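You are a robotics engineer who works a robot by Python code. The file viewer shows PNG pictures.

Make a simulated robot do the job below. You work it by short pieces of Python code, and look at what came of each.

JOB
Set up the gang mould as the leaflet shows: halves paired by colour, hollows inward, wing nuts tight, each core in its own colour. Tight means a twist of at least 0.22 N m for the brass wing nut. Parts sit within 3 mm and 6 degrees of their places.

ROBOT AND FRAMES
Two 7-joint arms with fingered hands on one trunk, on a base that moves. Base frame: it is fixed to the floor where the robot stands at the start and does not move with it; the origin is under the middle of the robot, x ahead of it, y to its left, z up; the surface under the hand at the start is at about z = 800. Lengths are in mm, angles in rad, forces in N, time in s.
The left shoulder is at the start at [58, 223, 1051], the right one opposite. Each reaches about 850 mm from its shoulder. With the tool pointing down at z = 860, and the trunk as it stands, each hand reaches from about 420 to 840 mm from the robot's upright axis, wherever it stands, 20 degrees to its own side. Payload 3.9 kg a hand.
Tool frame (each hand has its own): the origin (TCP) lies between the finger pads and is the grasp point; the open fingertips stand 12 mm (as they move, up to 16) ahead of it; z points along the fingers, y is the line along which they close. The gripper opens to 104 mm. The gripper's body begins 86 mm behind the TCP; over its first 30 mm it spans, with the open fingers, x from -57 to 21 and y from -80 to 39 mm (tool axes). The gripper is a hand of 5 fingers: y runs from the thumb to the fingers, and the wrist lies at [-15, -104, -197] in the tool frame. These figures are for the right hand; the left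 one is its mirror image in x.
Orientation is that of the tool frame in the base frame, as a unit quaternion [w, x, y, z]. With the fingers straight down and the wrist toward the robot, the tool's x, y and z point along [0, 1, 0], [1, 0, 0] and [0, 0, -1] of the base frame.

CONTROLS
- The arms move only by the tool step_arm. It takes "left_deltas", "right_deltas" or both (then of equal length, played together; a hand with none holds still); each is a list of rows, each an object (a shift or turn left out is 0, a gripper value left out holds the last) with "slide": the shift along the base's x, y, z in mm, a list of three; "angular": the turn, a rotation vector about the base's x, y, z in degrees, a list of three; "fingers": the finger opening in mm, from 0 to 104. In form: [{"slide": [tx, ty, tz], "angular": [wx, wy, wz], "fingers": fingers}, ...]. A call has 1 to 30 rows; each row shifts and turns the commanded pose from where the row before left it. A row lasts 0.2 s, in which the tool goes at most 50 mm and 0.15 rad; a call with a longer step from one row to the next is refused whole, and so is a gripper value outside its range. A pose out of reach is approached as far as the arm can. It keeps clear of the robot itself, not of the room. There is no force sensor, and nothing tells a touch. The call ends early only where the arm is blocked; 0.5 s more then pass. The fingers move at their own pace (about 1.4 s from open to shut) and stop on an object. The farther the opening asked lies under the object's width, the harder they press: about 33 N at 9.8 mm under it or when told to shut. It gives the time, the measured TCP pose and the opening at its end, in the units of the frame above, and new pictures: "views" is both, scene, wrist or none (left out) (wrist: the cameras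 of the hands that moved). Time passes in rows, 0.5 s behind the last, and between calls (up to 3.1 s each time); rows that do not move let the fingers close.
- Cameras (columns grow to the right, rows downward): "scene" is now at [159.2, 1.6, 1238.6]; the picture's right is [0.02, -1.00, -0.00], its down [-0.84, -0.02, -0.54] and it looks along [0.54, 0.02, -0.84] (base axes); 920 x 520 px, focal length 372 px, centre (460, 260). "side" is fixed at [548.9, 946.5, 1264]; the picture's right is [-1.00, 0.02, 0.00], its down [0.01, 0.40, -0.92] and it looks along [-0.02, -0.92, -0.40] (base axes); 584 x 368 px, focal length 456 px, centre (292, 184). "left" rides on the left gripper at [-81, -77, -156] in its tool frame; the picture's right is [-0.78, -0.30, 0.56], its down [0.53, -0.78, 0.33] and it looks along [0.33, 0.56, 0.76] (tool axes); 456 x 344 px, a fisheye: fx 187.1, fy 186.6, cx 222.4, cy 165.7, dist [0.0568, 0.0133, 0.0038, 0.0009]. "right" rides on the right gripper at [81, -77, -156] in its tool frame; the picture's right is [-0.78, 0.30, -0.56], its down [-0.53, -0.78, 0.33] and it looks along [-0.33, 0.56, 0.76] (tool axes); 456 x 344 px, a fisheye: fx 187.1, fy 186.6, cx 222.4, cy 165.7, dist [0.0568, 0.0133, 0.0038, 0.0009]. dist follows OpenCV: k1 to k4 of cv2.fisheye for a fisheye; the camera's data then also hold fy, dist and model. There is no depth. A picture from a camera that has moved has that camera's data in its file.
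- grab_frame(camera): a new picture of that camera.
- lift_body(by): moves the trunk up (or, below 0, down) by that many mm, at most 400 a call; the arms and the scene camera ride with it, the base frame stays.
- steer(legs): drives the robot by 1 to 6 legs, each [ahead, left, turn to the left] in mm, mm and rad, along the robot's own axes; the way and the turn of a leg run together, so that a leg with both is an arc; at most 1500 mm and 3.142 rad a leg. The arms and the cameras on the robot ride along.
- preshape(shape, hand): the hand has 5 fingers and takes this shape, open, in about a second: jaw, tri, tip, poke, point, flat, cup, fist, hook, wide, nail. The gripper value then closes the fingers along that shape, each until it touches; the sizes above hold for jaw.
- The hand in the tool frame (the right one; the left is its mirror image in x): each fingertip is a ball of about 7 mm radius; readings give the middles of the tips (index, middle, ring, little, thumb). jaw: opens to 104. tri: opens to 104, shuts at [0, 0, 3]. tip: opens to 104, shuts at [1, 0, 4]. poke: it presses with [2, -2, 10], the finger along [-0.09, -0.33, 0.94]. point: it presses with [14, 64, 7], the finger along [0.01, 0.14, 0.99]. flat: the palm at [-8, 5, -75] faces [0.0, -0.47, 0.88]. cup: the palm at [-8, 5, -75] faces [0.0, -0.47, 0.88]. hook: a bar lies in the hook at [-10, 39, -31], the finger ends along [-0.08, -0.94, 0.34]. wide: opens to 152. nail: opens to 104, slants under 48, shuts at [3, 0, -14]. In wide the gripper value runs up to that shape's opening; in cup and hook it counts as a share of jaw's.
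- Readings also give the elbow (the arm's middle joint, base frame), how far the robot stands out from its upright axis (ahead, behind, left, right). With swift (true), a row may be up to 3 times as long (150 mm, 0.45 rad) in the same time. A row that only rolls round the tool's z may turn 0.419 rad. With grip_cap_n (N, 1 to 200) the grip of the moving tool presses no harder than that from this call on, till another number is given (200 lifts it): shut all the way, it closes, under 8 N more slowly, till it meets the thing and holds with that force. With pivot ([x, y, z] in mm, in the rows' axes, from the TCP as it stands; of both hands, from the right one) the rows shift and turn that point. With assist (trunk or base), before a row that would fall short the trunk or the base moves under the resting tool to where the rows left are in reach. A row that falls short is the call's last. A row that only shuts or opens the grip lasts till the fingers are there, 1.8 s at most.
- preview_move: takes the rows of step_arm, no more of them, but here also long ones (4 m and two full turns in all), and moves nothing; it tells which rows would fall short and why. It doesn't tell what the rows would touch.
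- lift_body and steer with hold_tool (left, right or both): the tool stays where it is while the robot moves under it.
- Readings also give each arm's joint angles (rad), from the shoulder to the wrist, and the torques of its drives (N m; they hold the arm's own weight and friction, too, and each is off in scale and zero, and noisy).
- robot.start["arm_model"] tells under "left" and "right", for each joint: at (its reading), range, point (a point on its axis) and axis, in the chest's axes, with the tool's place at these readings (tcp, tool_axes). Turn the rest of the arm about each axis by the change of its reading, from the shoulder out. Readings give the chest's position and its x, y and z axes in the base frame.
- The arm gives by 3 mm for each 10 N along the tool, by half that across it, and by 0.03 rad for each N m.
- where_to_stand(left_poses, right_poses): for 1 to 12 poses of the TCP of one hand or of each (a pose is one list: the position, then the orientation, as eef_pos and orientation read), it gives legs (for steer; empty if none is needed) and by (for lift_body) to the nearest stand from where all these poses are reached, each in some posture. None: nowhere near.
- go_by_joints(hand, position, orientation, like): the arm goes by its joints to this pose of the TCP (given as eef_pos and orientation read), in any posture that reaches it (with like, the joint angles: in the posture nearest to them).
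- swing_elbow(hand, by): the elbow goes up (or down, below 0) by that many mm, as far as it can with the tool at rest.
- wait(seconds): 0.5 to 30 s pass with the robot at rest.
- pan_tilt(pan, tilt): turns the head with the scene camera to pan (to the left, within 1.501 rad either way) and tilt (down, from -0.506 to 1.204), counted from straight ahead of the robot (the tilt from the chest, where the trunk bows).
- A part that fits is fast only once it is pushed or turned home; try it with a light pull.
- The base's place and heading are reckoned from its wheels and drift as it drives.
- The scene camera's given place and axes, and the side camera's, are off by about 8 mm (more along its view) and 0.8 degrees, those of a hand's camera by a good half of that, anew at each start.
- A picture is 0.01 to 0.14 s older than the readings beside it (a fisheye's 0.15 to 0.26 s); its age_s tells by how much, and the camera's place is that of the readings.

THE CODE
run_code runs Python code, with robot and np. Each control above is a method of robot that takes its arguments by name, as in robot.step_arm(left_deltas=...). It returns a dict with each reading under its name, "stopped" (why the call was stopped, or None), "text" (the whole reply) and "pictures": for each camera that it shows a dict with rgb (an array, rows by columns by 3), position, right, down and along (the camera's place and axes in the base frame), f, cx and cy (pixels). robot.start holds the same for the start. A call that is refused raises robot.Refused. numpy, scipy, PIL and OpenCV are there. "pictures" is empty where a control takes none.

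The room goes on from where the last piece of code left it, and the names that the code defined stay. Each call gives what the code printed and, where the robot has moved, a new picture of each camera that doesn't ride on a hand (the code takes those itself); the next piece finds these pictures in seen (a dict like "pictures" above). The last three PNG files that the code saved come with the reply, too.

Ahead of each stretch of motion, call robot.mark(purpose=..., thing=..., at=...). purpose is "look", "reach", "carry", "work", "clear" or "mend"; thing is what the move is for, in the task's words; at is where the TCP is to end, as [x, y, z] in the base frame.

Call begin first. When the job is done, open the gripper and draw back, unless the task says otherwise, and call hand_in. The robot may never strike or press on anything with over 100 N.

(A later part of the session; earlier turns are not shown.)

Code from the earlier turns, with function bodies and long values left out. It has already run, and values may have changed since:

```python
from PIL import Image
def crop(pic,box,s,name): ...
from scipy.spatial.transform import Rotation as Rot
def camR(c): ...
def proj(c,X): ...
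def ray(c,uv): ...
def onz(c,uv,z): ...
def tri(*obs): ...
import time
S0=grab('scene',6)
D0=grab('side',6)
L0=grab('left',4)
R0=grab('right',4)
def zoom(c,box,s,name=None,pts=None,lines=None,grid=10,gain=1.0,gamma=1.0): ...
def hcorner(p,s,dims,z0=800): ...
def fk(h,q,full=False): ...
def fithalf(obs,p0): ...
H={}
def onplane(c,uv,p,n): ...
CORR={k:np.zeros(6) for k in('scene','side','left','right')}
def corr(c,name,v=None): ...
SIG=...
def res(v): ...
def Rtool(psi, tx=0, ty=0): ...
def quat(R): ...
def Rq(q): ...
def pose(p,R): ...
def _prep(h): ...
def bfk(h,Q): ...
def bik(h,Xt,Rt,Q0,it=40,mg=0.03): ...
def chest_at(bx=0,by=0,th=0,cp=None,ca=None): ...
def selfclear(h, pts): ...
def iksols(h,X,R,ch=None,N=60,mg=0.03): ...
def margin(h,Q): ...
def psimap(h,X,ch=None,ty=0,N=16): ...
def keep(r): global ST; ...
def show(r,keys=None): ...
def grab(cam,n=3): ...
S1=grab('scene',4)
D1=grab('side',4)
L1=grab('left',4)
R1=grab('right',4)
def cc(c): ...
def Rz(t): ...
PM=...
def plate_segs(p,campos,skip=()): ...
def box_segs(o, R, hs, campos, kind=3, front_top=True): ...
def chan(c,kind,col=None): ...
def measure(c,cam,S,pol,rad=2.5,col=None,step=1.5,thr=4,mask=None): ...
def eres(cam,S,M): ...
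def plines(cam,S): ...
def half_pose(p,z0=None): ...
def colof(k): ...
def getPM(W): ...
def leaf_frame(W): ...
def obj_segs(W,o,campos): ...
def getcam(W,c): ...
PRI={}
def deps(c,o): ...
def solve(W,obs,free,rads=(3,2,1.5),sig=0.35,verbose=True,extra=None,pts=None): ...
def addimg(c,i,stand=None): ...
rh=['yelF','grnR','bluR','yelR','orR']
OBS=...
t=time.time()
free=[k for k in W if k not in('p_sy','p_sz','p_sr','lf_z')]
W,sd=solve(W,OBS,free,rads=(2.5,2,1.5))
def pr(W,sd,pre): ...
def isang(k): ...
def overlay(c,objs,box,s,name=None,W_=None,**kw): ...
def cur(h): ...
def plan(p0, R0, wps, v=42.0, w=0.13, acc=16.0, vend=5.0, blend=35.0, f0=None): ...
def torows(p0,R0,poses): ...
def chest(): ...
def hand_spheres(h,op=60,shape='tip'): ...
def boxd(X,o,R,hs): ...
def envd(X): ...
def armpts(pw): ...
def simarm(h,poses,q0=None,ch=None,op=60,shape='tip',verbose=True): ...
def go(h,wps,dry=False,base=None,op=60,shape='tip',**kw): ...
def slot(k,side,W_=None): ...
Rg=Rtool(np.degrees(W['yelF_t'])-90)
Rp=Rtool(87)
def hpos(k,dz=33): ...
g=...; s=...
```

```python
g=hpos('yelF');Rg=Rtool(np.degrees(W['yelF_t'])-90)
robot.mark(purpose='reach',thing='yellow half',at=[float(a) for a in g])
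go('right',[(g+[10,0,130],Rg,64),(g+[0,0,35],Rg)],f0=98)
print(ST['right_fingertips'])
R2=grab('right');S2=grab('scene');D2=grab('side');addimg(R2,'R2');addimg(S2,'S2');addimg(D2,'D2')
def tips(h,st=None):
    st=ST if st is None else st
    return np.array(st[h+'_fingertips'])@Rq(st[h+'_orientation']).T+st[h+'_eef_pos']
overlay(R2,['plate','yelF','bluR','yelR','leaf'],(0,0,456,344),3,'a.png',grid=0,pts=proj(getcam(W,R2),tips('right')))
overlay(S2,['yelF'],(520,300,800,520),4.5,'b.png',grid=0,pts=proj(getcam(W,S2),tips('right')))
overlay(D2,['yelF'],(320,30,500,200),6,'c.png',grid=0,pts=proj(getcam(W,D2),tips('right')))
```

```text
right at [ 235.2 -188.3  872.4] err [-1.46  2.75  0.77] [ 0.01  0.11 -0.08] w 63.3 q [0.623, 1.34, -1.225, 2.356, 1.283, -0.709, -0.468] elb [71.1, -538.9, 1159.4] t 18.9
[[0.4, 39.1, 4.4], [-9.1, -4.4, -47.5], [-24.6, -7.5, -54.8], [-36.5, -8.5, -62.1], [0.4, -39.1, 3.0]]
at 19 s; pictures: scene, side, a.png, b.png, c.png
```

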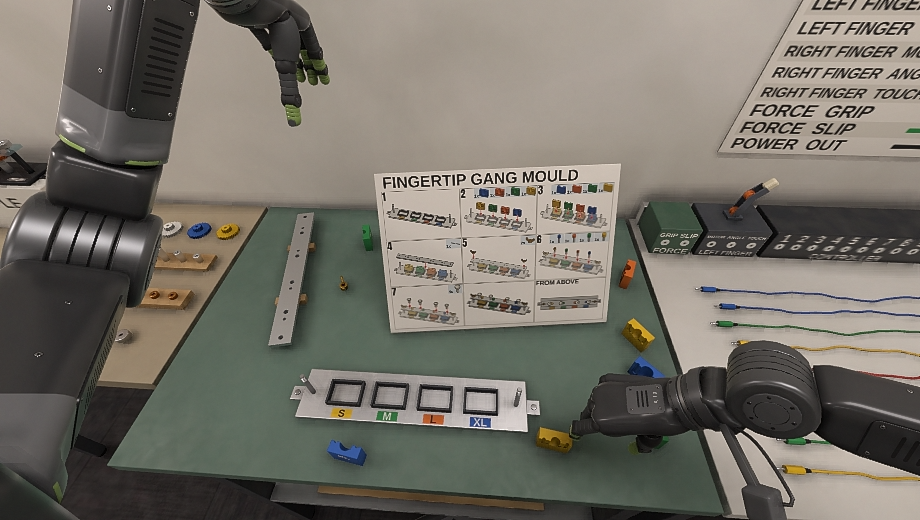

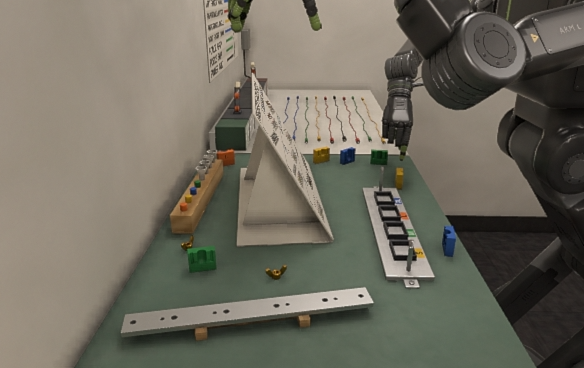

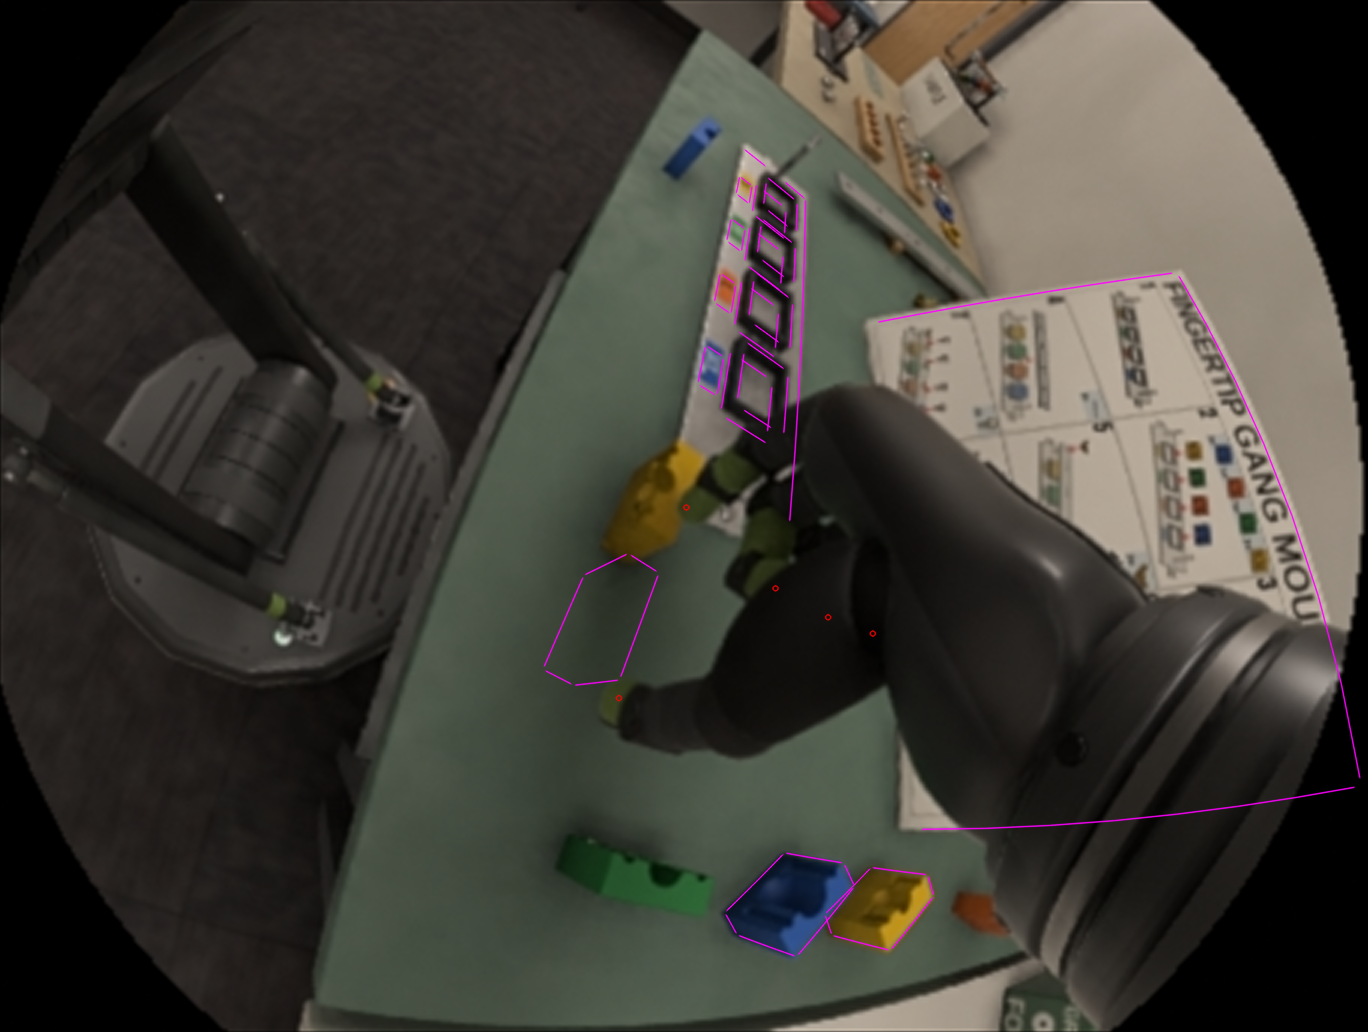

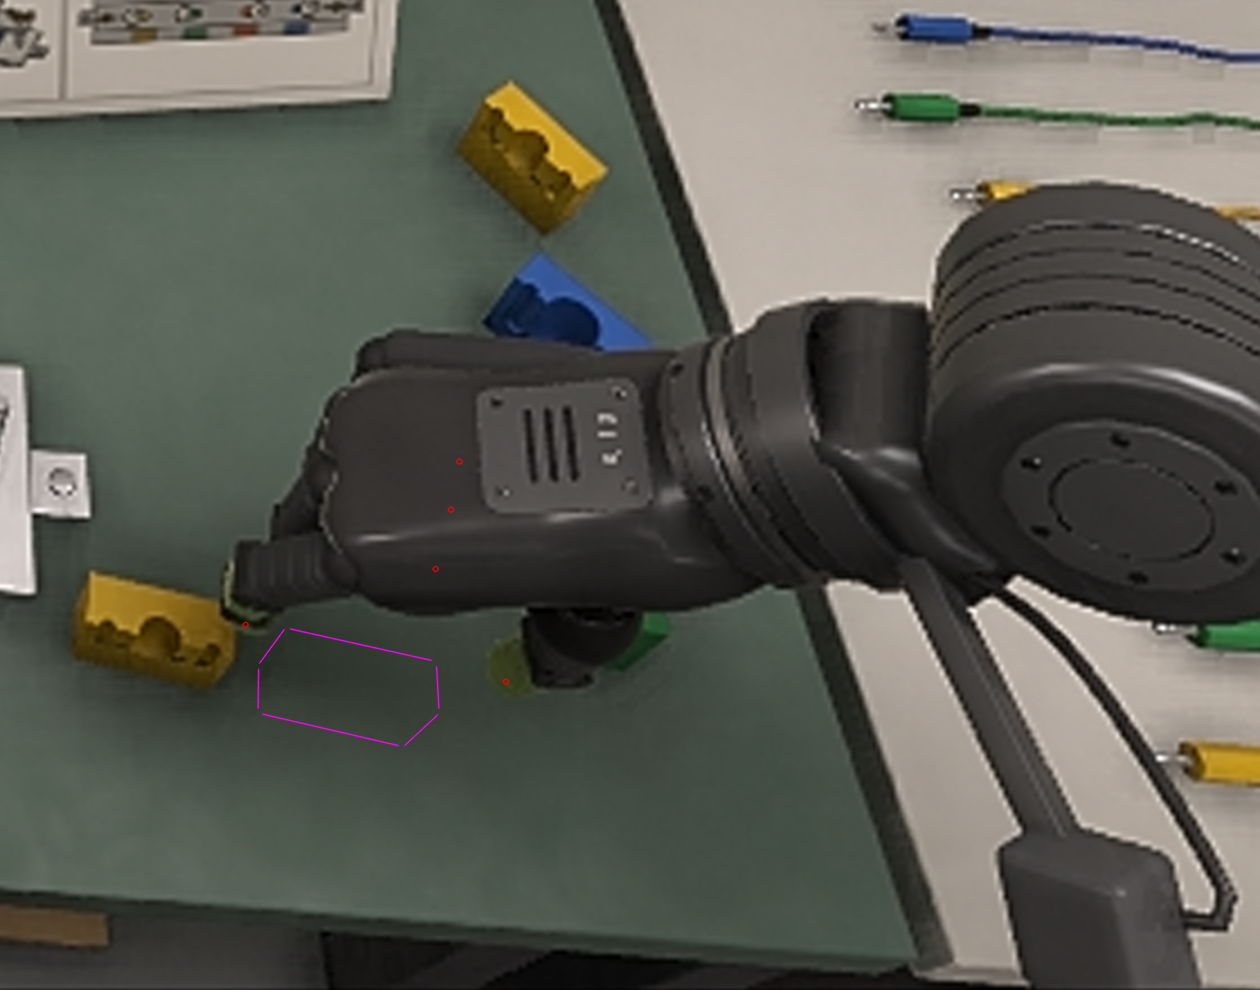

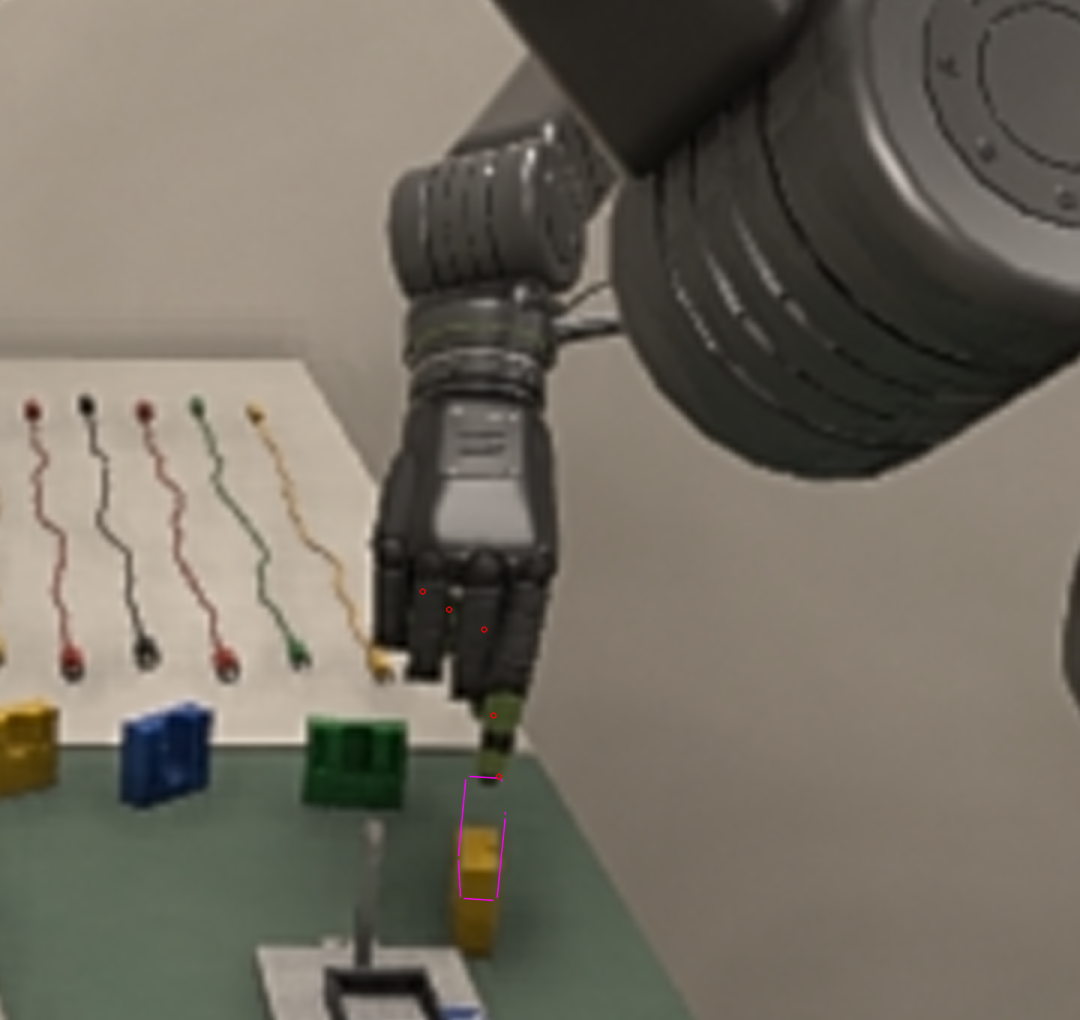

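```python
CAMT={}
for h,cs in(('right',(R0,R1)),('left',(L0,L1))):
    for c in cs+((R2,) if h=='right' else ()):
        Rt=Rq(c['st'][h+'_orientation']);print(h,Rt.T@(c['position']-c['st'][h+'_eef_pos']),np.degrees(Rot.from_matrix(Rt.T@camR(c)).as_rotvec()))
W['yelF2_x'],W['yelF2_y'],W['yelF2_t']=250.,-131.,W['yelF_t']
X=onz(getcam(W,S2),(554.5,440),823);W['yelF2_x'],W['yelF2_y']=X[:2]
def handmask(c,W_=None,hands=('left','right'),grow=3):
    # True where the line of sight to X misses the hand's and arm's spheres
    st=c['st'];Cs=[];rs=[]
    cp,ca=np.array(st['chest position']),np.array(st['chest axes']).T
    for h in hands:
        C,r=hand_spheres(h,st[h+'_width'],st[h+'_shape']);R=Rq(st[h+'_orientation'])
        if c['name']==h: k=[i for i in range(len(r)) if i not in(3,4)];C=C[k];r=r[k]*np.where(r[k]>30,.85,1)
        Cs.append(C@R.T+st[h+'_eef_pos']);rs.append(r+grow)
        pw=bfk(h,np.array([st[h+'_joint angles']]))[2][0]@ca.T+cp;X,ra=armpts(pw);Cs.append(X);rs.append(ra)
    C=np.vstack(Cs);r=np.concatenate(rs);o=c['position']
    def m(X,U):
        d=X-o;L=np.linalg.norm(d,axis=1);d=d/L[:,None];t=np.clip(d@(C-o).T,0,L[:,None])
        return (np.linalg.norm(o+d[:,None]*t[...,None]-C,axis=2)>r).all(1)
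    return m
for c in(R2,S2,D2): c['mask']=handmask(c)
new=[(R2,o) for o in('plate','leaf','yelF2','grnR','bluR','yelR','bluF')]+[(S2,o) for o in('plate','leaf','yelF2','yelR','orR','bluF')]+[(D2,'yelF2')]
W,sd=solve(W,[x for x in new if x[1]=='yelF2'],['yelF2_x','yelF2_y','yelF2_t'],rads=(4,3,2))
OBS+=new
def allfree(): return [k for k in W if k not in('p_sy','p_sz','p_sr','lf_z')]
W,sd=solve(W,OBS,allfree(),rads=(2.5,1.5),verbose=False)
pr(W,sd,('p_','zt','hd','lf'));pr(W,sd,tuple(H));pr(W,sd,('c_','iR2','iS2'))
overlay(R2,['plate','yelF2','bluR','yelR','grnR','bluF'],(160,30,330,330),4,'a.png',grid=0,pts=proj(getcam(W,R2),tips('right')))
```

```text
right [  81.22  -76.52 -155.38] [-38.68  38.46 143.7 ]
right [  81.68  -78.29 -157.82] [-38.43  38.54 143.49]
right [  80.59  -78.75 -157.42] [-38.74  38.46 143.74]
left [ -80.31  -76.09 -154.8 ] [ -38.76  -38.35 -143.72]
left [ -79.96  -77.26 -156.85] [ -38.61  -38.5  -143.7 ]
R2/yelF2:46:0.54 S2/yelF2:47:0.51 D2/yelF2:29:0.24
p_x=319.42(1.03), p_y=93.28(0.96), p_z=813.44(2.06), p_th=-3.05(0.13), p_L=189.64(0.39), p_W=41.27(0.19), p_pitch=76.16(0.15), p_ia=24.59(0.13), p_ib=16.60(0.11), p_t=3.90(0.15), p_h=10.66(0.43), p_hc=9.49(0.44), p_lx=-32.30(0.15), p_la=16.80(0.18), p_lb=7.30(0.12), zt=803.80(2.07), hd0=15.67(0.15), hd1=47.58(0.16), hd2=40.36(0.26), lf_x=464.13(1.78), lf_y=-59.50(0.95), lf_t=3.58(0.16), lf_p=30.07(0.15), lf_w=421.36(0.84), lf_h=296.67(2.36)
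yelF_x=235.60(0.69), yelF_y=-192.05(0.74), yelF_t=168.19(0.44), grnR_x=272.18(0.69), grnR_y=-291.53(0.70), grnR_t=80.13(0.43), bluR_x=361.03(0.74), bluR_y=-304.27(0.73), bluR_t=129.33(0.60), yelR_x=436.82(0.80), yelR_y=-313.13(0.81), yelR_t=122.08(0.68), bluF_x=230.58(1.18), bluF_y=182.96(1.12), bluF_t=-12.32(0.39), orR_x=584.30(1.06), orR_y=-336.68(1.06), orR_t=63.85(0.51), grnL_x=696.28(1.65), grnL_y=238.53(1.51), grnL_t=102.98(1.10), orB_x=713.83(1.50), orB_y=-294.49(3.94), orB_t=-50.19(6.43), yelF2_x=252.28(0.73), yelF2_y=-130.45(0.86), yelF2_t=167.18(0.67)
c_scene0=0.47(1.14), c_scene1=6.64(1.40), c_scene2=-5.96(1.77), c_scene3=0.26(0.09), c_scene4=-0.39(0.11), c_scene5=0.85(0.12), c_side0=1.23(3.07), c_side1=-8.04(2.31), c_side2=-0.47(2.72), c_side3=0.09(0.08), c_side4=0.06(0.13), c_side5=0.10(0.11), c_left0=1.07(1.55), c_left1=-3.48(1.44), c_left2=4.63(2.02), c_left3=0.22(0.16), c_left4=-0.32(0.14), c_left5=0.09(0.13), c_right0=0.79(1.21), c_right1=1.55(1.03), c_right2=1.21(1.66), c_right3=-0.22(0.11), c_right4=-0.26(0.10), c_right5=-0.58(0.11), iR2_0=-0.19(0.39), iR2_1=0.10(0.39), iR2_2=0.37(0.37), iR2_3=-0.00(0.00), iR2_4=-0.00(0.00), iR2_5=-0.00(0.00), iS2_0=0.02(0.37), iS2_1=0.04(0.38), iS2_2=0.06(0.31), iS2_3=0.00(0.00), iS2_4=-0.00(0.00), iS2_5=0.00(0.00)
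at 19 s; pictures: a.png
```

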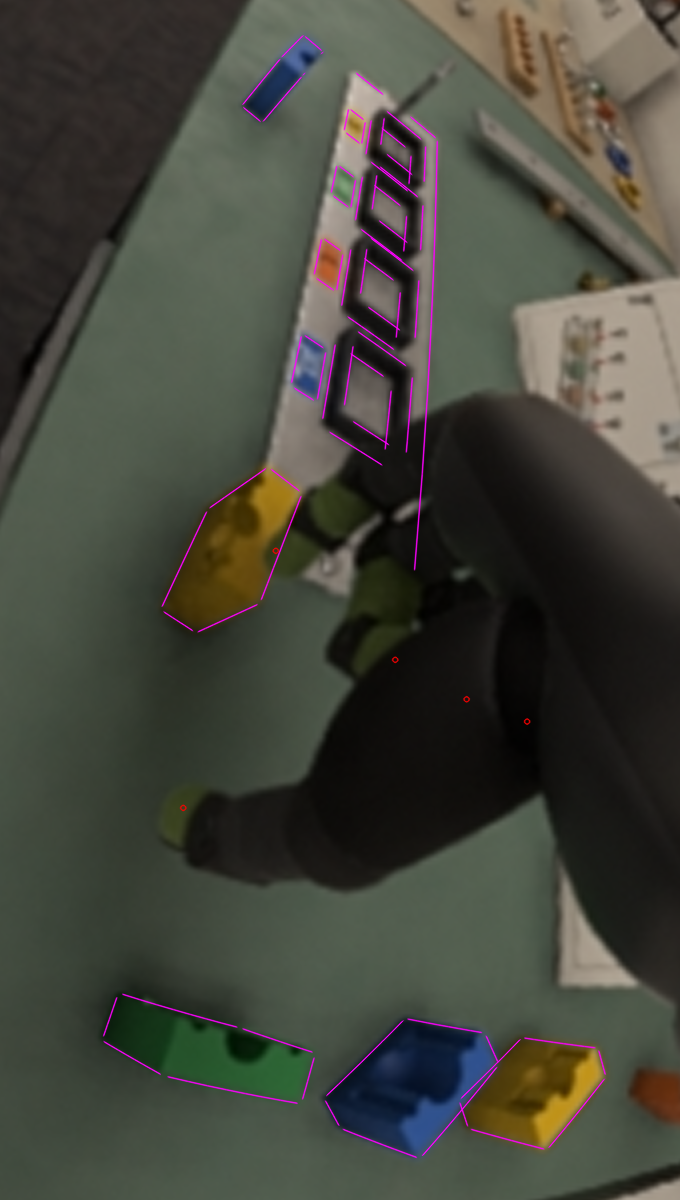

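```python
def nominal(h):
    s=1 if h=='right' else -1
    R=Rot.from_rotvec(np.radians([-38.7,38.42*s,143.7*s])).as_matrix();return np.array([81.*s,-77,-156]),R
def tool_of(c,W_=None):
    # the tool's pose that belongs to a hand camera's picture
    t,Rn=nominal(c['name']);R=camR(c)@Rn.T;return c['position']-R@t,R
pT,RT=tool_of(R2);print(pT,ST['right_eef_pos'],np.degrees(Rot.from_matrix(RT@Rq(ST['right_orientation']).T).as_rotvec()))
def circ(cam,X,r):
    d=X-cam['position'];d/=np.linalg.norm(d);a=np.cross(d,[0,0,1.]);a/=np.linalg.norm(a);b=np.cross(d,a);t=np.linspace(0,2*np.pi,33)[:,None]
    return proj(cam,X+r*(a*np.cos(t)+b*np.sin(t)))
T=np.array(ST['right_fingertips'])[[0,4]]@RT.T+pT
o1=zoom(R2,(190,140,270,260),8,grid=10,gamma=.55,lines=[circ(getcam(W,R2),x,7) for x in T])
o2=zoom(S2,(560,400,660,470),8,grid=10,gamma=.55,lines=[circ(getcam(W,S2),x,7) for x in T])
o3=zoom(D2,(378,120,428,170),8,grid=10,gamma=.55,lines=[circ(getcam(W,D2),x,7) for x in T])
can=np.zeros((960,1440,3),np.uint8);can[:,:640]=o1;can[:560,640:]=o2;can[560:,640:1040]=o3;Image.fromarray(can).save('a.png')
```

```text
[ 235.31 -190.08  873.87] [235.2, -188.3, 872.4] [ 0.04 -0.01 -0.05]
at 19 s; pictures: a.png
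```

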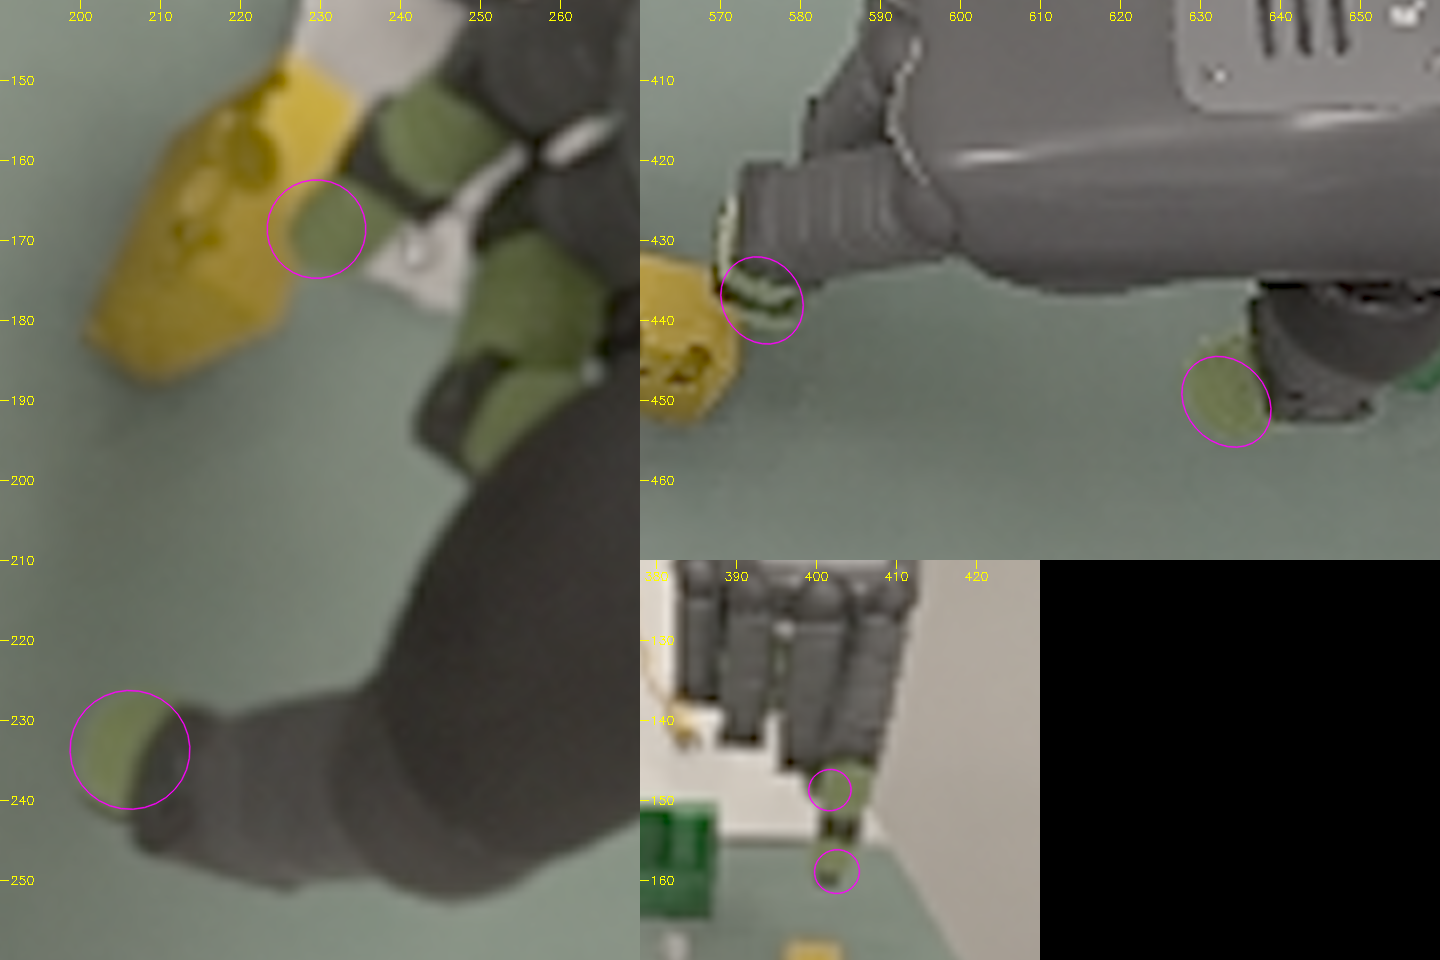

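```python
def cur(h):
    c=robot.grab_frame(camera=h)['pictures'][h];c=dict(c);c['name']=h;return tool_of(c)
NID=[10]
def look(*cams,n=2,stand=None):
    out=[]
    for cam in cams:
        c=grab(cam,n);NID[0]+=1;addimg(c,cam[0].upper()+str(NID[0]) if cam!='side' else 'D'+str(NID[0]),STAND if cam!='side' else None);c['mask']=handmask(c);out.append(c)
    return out if len(out)>1 else out[0]
STAND=None
g=hpos('yelF2');Rg=Rtool(np.degrees(W['yelF2_t'])-90);g=g+Rg@[0.7,0,0]
robot.mark(purpose='reach',thing='yellow half',at=[float(a) for a in g])
go('right',[(g+[0,0,32],Rg,63),(g,Rg)],blend=10,v=25,acc=10)
Ra,Sa=look('right','scene')
W2,sd=solve(W,[(Ra,'yelF2'),(Sa,'yelF2')],['yelF2_x','yelF2_y','yelF2_t'],rads=(3,1.5));pr(W2,sd,'yelF2')
def tipcircs(c,h,ch):
    p,R=tool_of(ch);T=np.array(ST[h+'_fingertips'])[[0,4]]@R.T+p
    return [circ(getcam(W,c),x,7) for x in T]
def around(c,X,r): u=proj(getcam(W,c),X)[0];return (u[0]-r,u[1]-r,u[0]+r,u[1]+r)
def pair(ims,name='a.png'):
    h=max(i.shape[0] for i in ims);Image.fromarray(np.hstack([np.pad(i,((0,h-i.shape[0]),(0,4),(0,0))) for i in ims])).save(name)
pair([overlay(c,['yelF2'],around(c,g,r),600/2/r,W_=W2,grid=0,gamma=.65,lines=tipcircs(c,'right',Ra)) for c,r in((Ra,60),(Sa,50))])
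```

```text
right at [ 252.29 -130.63  835.31] err [ 0.69 -0.33 -1.49] [-0.    0.23  0.65] w 63.3 q [0.642, 1.086, -1.299, 2.269, 1.031, -0.777, -0.244] elb [115.1, -504.1, 1100.2] t 20.6
R11/yelF2:69:0.37 S12/yelF2:32:0.22
yelF2_x=252.34(0.20), yelF2_y=-131.16(0.33), yelF2_t=167.61(0.84)
at 21 s; pictures: scene, side, a.png
```

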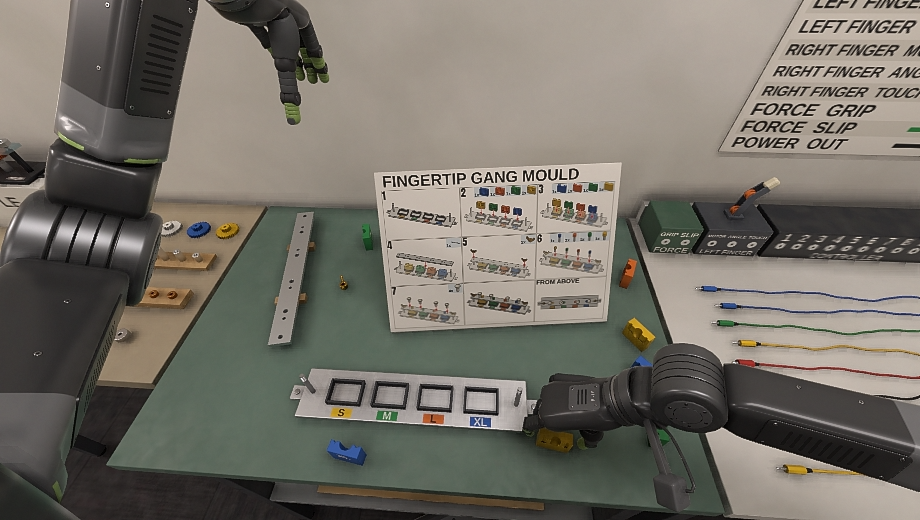

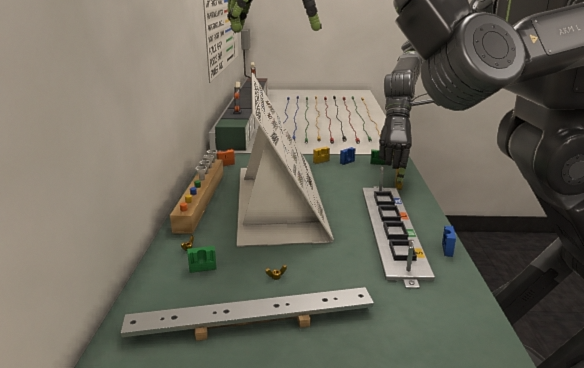

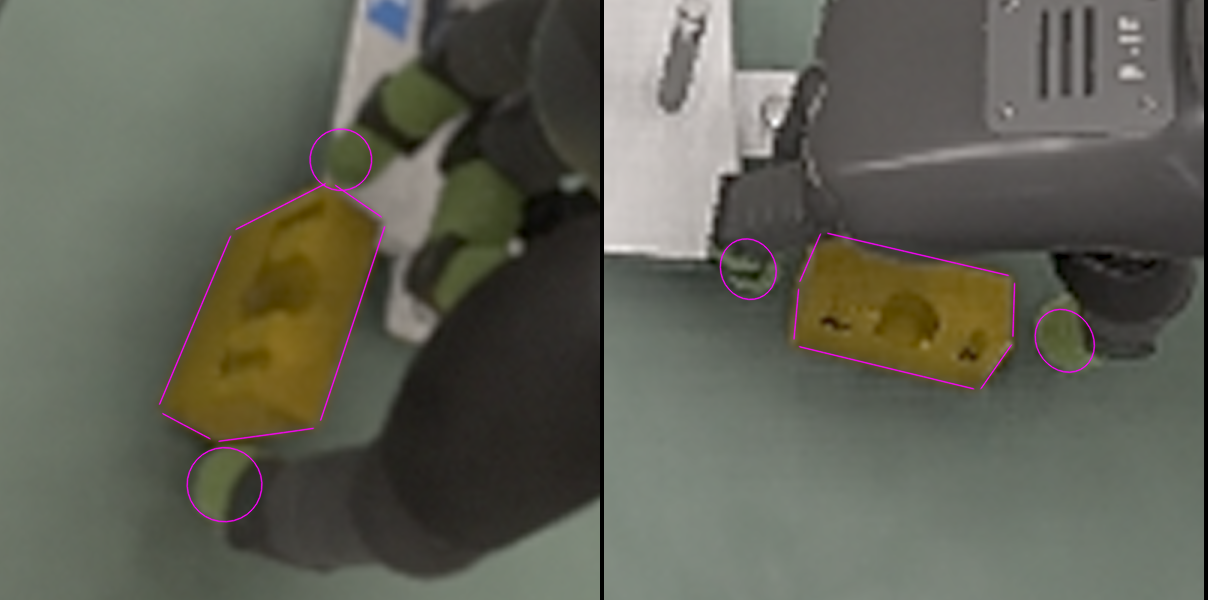

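```python
OBS+=[(Ra,o) for o in('yelF2','plate','grnR','bluR','yelR','bluF','leaf')]+[(Sa,o) for o in('yelF2','plate','leaf')]
r=keep(robot.step_arm(right_deltas=[{'fingers':30}],grip_cap_n=14));print(ST['right_width'],ST['right_fingertips'],ST['time_s'])
Rb,Sb=look('right','scene')
W,sd=solve(W,OBS,allfree(),rads=(2,1.5),verbose=False)
pr(W,sd,('p_','zt','hd','yelF2'));pr(W,sd,('c_r','c_sc'))
_obj_segs=obj_segs
TOOL={}
def held_pose(W,key):
    p,R=TOOL[key];v=np.array([W[f'h_{i}'] for i in range(6)])
    return p+R@v[:3],R@HREL@Rot.from_rotvec(v[3:]).as_matrix()
def obj_segs(W,o,campos):
    if isinstance(o,str) and '@' in o:
        p,R=held_pose(W,o.split('@')[1]);return box_segs(p,R,np.array([W['hd0'],W['hd1'],W['hd2']])/2,campos)
    return _obj_segs(W,o,campos)
_deps=deps
def deps(c,o):
    d=_deps(c,o);return d+('h_',) if isinstance(o,str) and '@' in o else d
def sethold(k,ch):
    global HREL
    p,R=tool_of(ch);HREL=R.T@Rz(W[k+'_t']);t=R.T@(np.array([W[k+'_x'],W[k+'_y'],W['zt']+W['hd2']/2])-p)
    for i in range(6):W[f'h_{i}']=t[i] if i<3 else 0.;PRI[f'h_{i}']=(W[f'h_{i}'],[1.5,1.5,1.,.03,.06,.04][i])
def fithold(col,ch,others=(),rads=(3,2,1.5),verbose=True):
    global W
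    TOOL[ch['id']]=tool_of(ch);o=col+'@'+ch['id']
    W,sd=solve(W,[(c,o) for c in(ch,)+tuple(others)],[f'h_{i}' for i in range(6)],rads=rads,verbose=verbose)
    p,R=held_pose(W,ch['id']);print('held',np.array([W[f'h_{i}'] for i in range(3)]),np.degrees([W[f'h_{i}'] for i in range(3,6)]),'sd',np.array([sd[f'h_{i}'] for i in range(3)]),np.degrees([sd[f'h_{i}'] for i in range(3,6)]),'bottom',p-R[:,2]*W['hd2']/2,'up',R[:,2],'n %.1f'%np.degrees(np.arctan2(R[1,0],R[0,0])))
    return o
def allfree(): return [k for k in W if k not in('p_sy','p_sz','p_sr','lf_z') and not k.startswith('h_')]
sethold('yelF2',Ra);print([W[f'h_{i}'] for i in range(3)])
o=fithold('yel',Rb,(Sb,))
pair([overlay(c,[o],around(c,g,r),600/2/r,grid=0,gamma=.65,lines=tipcircs(c,'right',Rb)) for c,r in((Rb,60),(Sb,50))])
```

```text
42.3 [[0.1, 27.2, 4.1], [-9.6, -2.7, -52.3], [-24.8, -6.5, -60.5], [-36.8, -7.1, -66.5], [1.3, -30.3, 2.8]] 21.9
p_x=319.96(0.94), p_y=93.89(0.86), p_z=812.95(2.03), p_th=-3.08(0.13), p_L=189.88(0.36), p_W=41.22(0.17), p_pitch=76.28(0.14), p_ia=24.61(0.11), p_ib=16.61(0.10), p_t=3.93(0.14), p_h=10.55(0.36), p_hc=9.39(0.38), p_lx=-32.37(0.14), p_la=16.82(0.16), p_lb=7.29(0.11), zt=803.27(2.04), hd0=15.68(0.14), hd1=47.71(0.15), hd2=40.41(0.25), yelF2_x=252.46(0.62), yelF2_y=-130.29(0.73), yelF2_t=167.38(0.52)
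c_scene0=-0.23(1.06), c_scene1=6.28(1.38), c_scene2=-6.06(1.72), c_scene3=0.26(0.09), c_scene4=-0.36(0.10), c_scene5=0.88(0.11), c_right0=0.43(1.18), c_right1=0.99(0.95), c_right2=0.74(1.61), c_right3=-0.23(0.10), c_right4=-0.20(0.09), c_right5=-0.56(0.11)
[np.float64(-0.1428543115126273), np.float64(0.3824709801123788), np.float64(11.84115279347941)]
R13/yel@R13:55:0.13 S14/yel@R13:23:0.16
held [-0.24 -0.73 11.84] [0.06 0.13 0.48] sd [0.41 0.56 0.78] [1.41 0.78 0.85] bottom [ 252.35 -131.68  803.14] up [-0.  0.  1.] n 167.9
at 22 s; pictures: scene, side, a.png
```

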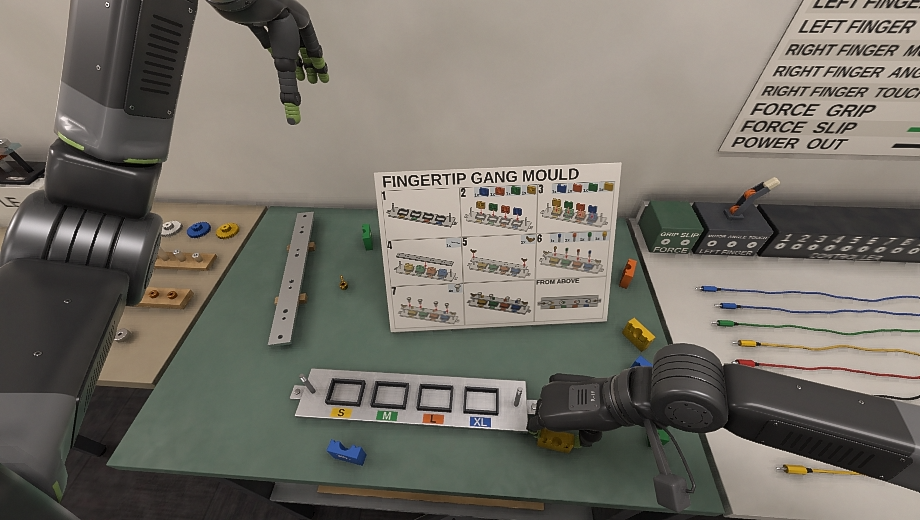

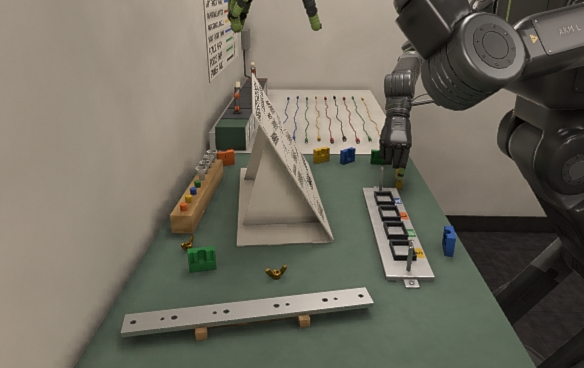

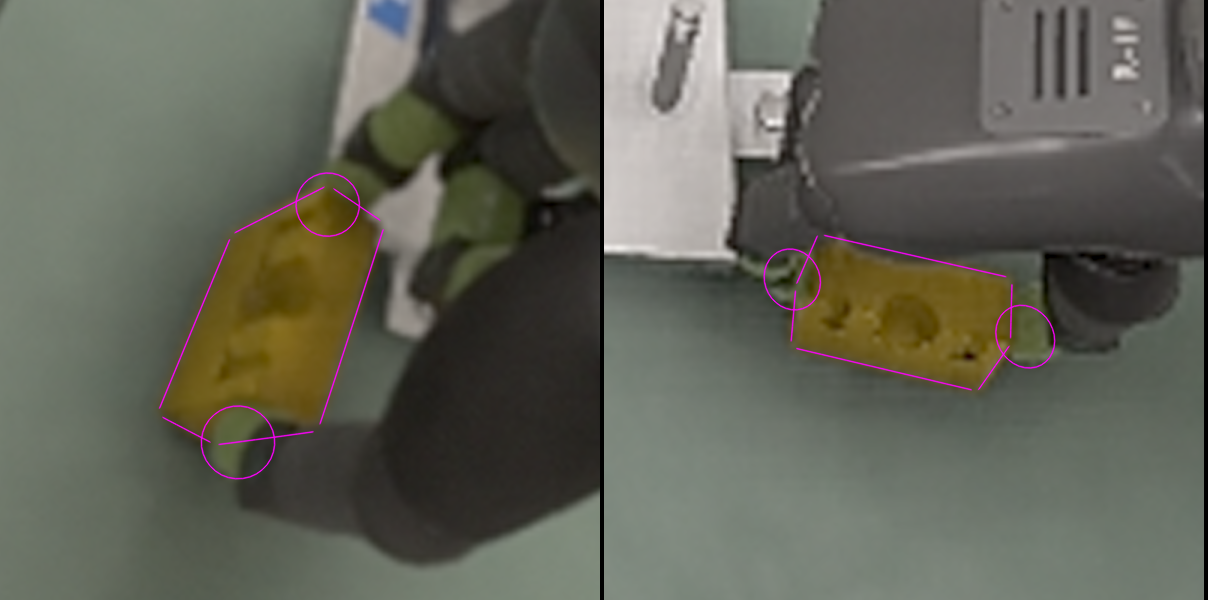

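```python
def tool_for(k,side,dx=0,dy=0,dz=0,W_=None):
    W_=W if W_ is None else W_;p=getPM(W_);v=np.array([W[f'h_{i}'] for i in range(6)])
    Rp=Rz(p['th']+(np.pi if side>0 else 0));c=slot(k,side,W_)+Rz(p['th'])@[dx,dy,dz+W['hd2']/2]
    R=Rp@(HREL@Rot.from_rotvec(v[3:]).as_matrix()).T;return c-R@v[:3],R
def inplate(key,k,W_=None):
    W_=W if W_ is None else W_;p,R=held_pose(W,key);q=getPM(W_);b=Rz(q['th']).T@(p-R[:,2]*W['hd2']/2-slot(k,0,W_));Rr=Rz(q['th']).T@R
    print('bottom in pocket frame',b,'tilt x,y',np.degrees(Rr[:2,2]),'yaw %.1f'%((np.degrees(np.arctan2(Rr[1,0],Rr[0,0]))+90)%180-90));return b
p,R=tool_for(0,1,-1.5,0,17);p0,R0_=cur('right')
robot.mark(purpose='carry',thing='yellow half',at=[float(a) for a in tool_for(0,1)[0]])
go('right',[(p0+[0,0,70],R0_),(p+[-10,-30,45],R),(p,R)])
Ra,Sa,Da=look('right','scene','side')
o=fithold('yel',Ra,(Sa,Da));inplate(Ra['id'],0)
X=slot(0,0)+[0,0,20]
pair([overlay(c,[o,'plate'],around(c,X,r),520/2/r,grid=0,gamma=.65) for c,r in((Ra,65),(Sa,45),(Da,35))])
```

```text
right at [329.35 209.22 862.46] err [-3.32  0.7   0.46] [-0.  -0.3 -0.5] w 41.3 q [0.958, -0.026, -1.414, 1.489, 0.984, -1.019, -0.084] elb [279.5, -192.9, 1045.2] t 25.8
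R15/yel@R15:48:0.12 S16/yel@R15:5:0.27 D17/yel@R15:15:0.64
held [-1.85 -0.36 12.73] [0.87 1.61 0.48] sd [0.39 0.59 0.72] [1.51 0.82 0.96] bottom [331.77 208.43 829.54] up [-0.03  0.02  1.  ] n 176.4
bottom in pocket frame [ 5.63  0.59 16.59] tilt x,y [-1.78  0.82] yaw -0.5
at 26 s; pictures: scene, side, a.png
```

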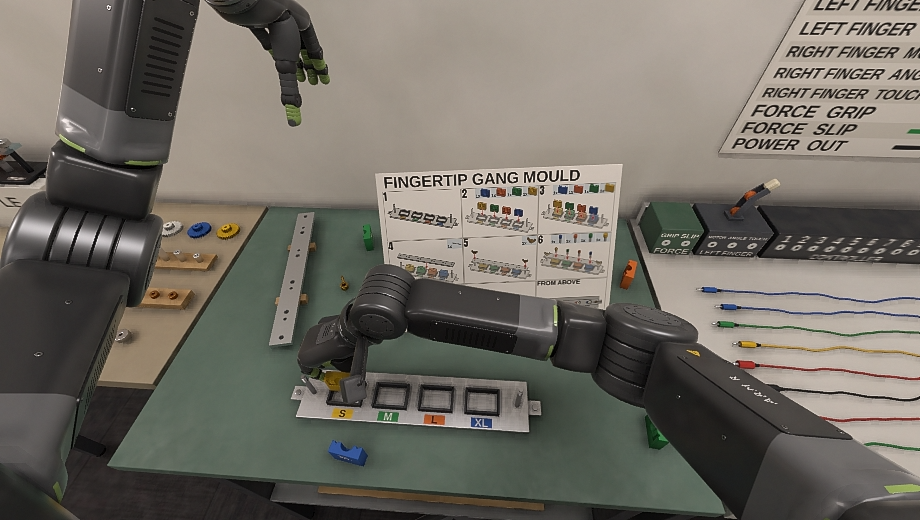

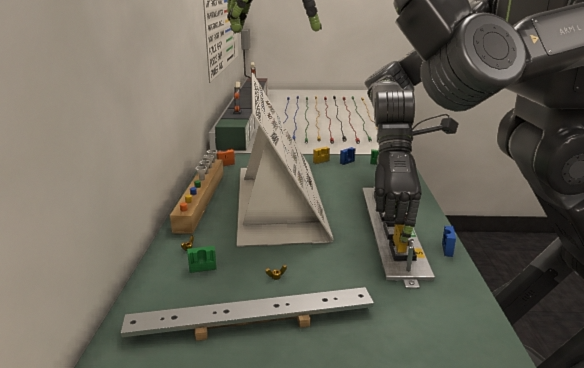

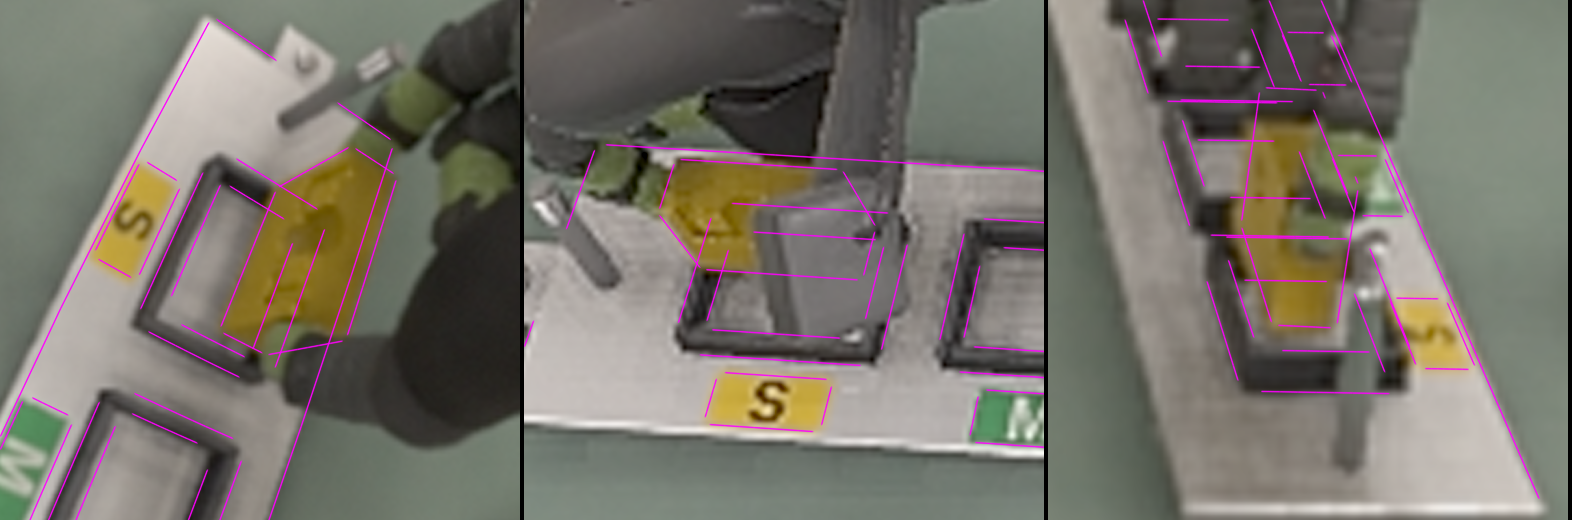

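```python
print(ST['right_fingertips'],ST['right_eef_pos'],tool_of(Ra)[0])
def occl(c,key):
    base=c['mask'];p,R=held_pose(W,key);o=getcam(W,c)['position'];hs=np.array([W['hd0'],W['hd1'],W['hd2']])/2+2.5
    def m(X,U):
        a=R.T@(o-p);d=(X-o)@R;t1=(-hs-a)/d;t2=(hs-a)/d;lo=np.minimum(t1,t2).max(1);hi=np.maximum(t1,t2).min(1)
        return base(X,U)&~((lo<hi)&(lo<1))
    return m
def register(c,objs=('plate','leaf'),key=None,sp=2.,sr=.006,rads=(3,2,1.5)):
    # the picture's own pose correction from the fixed things in it
    global W
    i=c['id'];old=c['mask']
    if key: c['mask']=occl(c,key)
    for j in range(6):PRI[f'i{i}_{j}']=(0,sp if j<3 else sr)
    W,sd=solve(W,[(c,o) for o in objs],[f'i{i}_{j}' for j in range(6)],rads=rads)
    c['mask_static']=c['mask'];c['mask']=old
    v=np.array([W[f'i{i}_{j}'] for j in range(6)]);R=camR(c);print(i,'shift',R@v[:3],'rot',np.degrees(R@v[3:]))
def true_tool(c):
    # tool pose after the picture's own correction
    a=getcam(W,c);b=corr(c,c['name'],np.array([W[f"c_{c['name']}{i}"] for i in range(6)]));p,R=tool_of(c)
    D=camR(a)@camR(b).T;return a['position']+D@(p-b['position']),D@R
def fithold(col,ch,others=(),rads=(3,2,1.5),verbose=True):
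    global W
    TOOL[ch['id']]=true_tool(ch);o=col+'@'+ch['id']
    W,sd=solve(W,[(c,o) for c in(ch,)+tuple(others)],[f'h_{i}' for i in range(6)],rads=rads,verbose=verbose)
    p,R=held_pose(W,ch['id']);print('held',np.array([W[f'h_{i}'] for i in range(3)]),np.degrees([W[f'h_{i}'] for i in range(3,6)]),'sd',np.array([sd[f'h_{i}'] for i in range(3)]),np.degrees([sd[f'h_{i}'] for i in range(3,6)]),'tool off',TOOL[ch['id']][0]-tool_of(ch)[0])
    return o
register(Ra,('plate','leaf','bluF'),Ra['id']);register(Sa,('plate','leaf','bluF'),Ra['id'])
o=fithold('yel',Ra);inplate(Ra['id'],0)
pair([zoom(Rb,(170,135,270,245),7,grid=10,gamma=.6),overlay(Ra,[o,'plate'],(170,135,270,245),7,grid=10,gamma=.6)])
overlay(Ra,[o,'plate','leaf','bluF'],(0,0,456,344),3,'b.png',grid=0,gamma=.7)
```

```text
[[0.1, 27.2, 4.1], [-9.0, -2.3, -59.3], [-25.6, -4.1, -65.2], [-37.0, -6.2, -70.8], [-1.3, -29.9, 2.5]] [330.7, 209.5, 861.7] [329.35 209.22 862.46]
R15/plate:535:0.13 R15/leaf:6:0.23 R15/bluF:83:0.14
R15 shift [ 0.36  0.65 -0.17] rot [ 0.16 -0.18  0.07]
S16/plate:455:0.16 S16/leaf:98:0.16 S16/bluF:43:0.07
S16 shift [-0.38 -0.23 -0.27] rot [ 0.04 -0.05 -0.  ]
R15/yel@R15:51:0.12
held [-1.52 -0.93 12.18] [0.34 1.8  0.88] sd [0.48 0.67 0.87] [1.44 0.86 0.99] tool off [0.77 1.2  0.3 ]
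bottom in pocket frame [ 6.16  1.55 17.44] tilt x,y [-2.14  0.11] yaw -0.0
at 26 s; pictures: a.png, b.png
```

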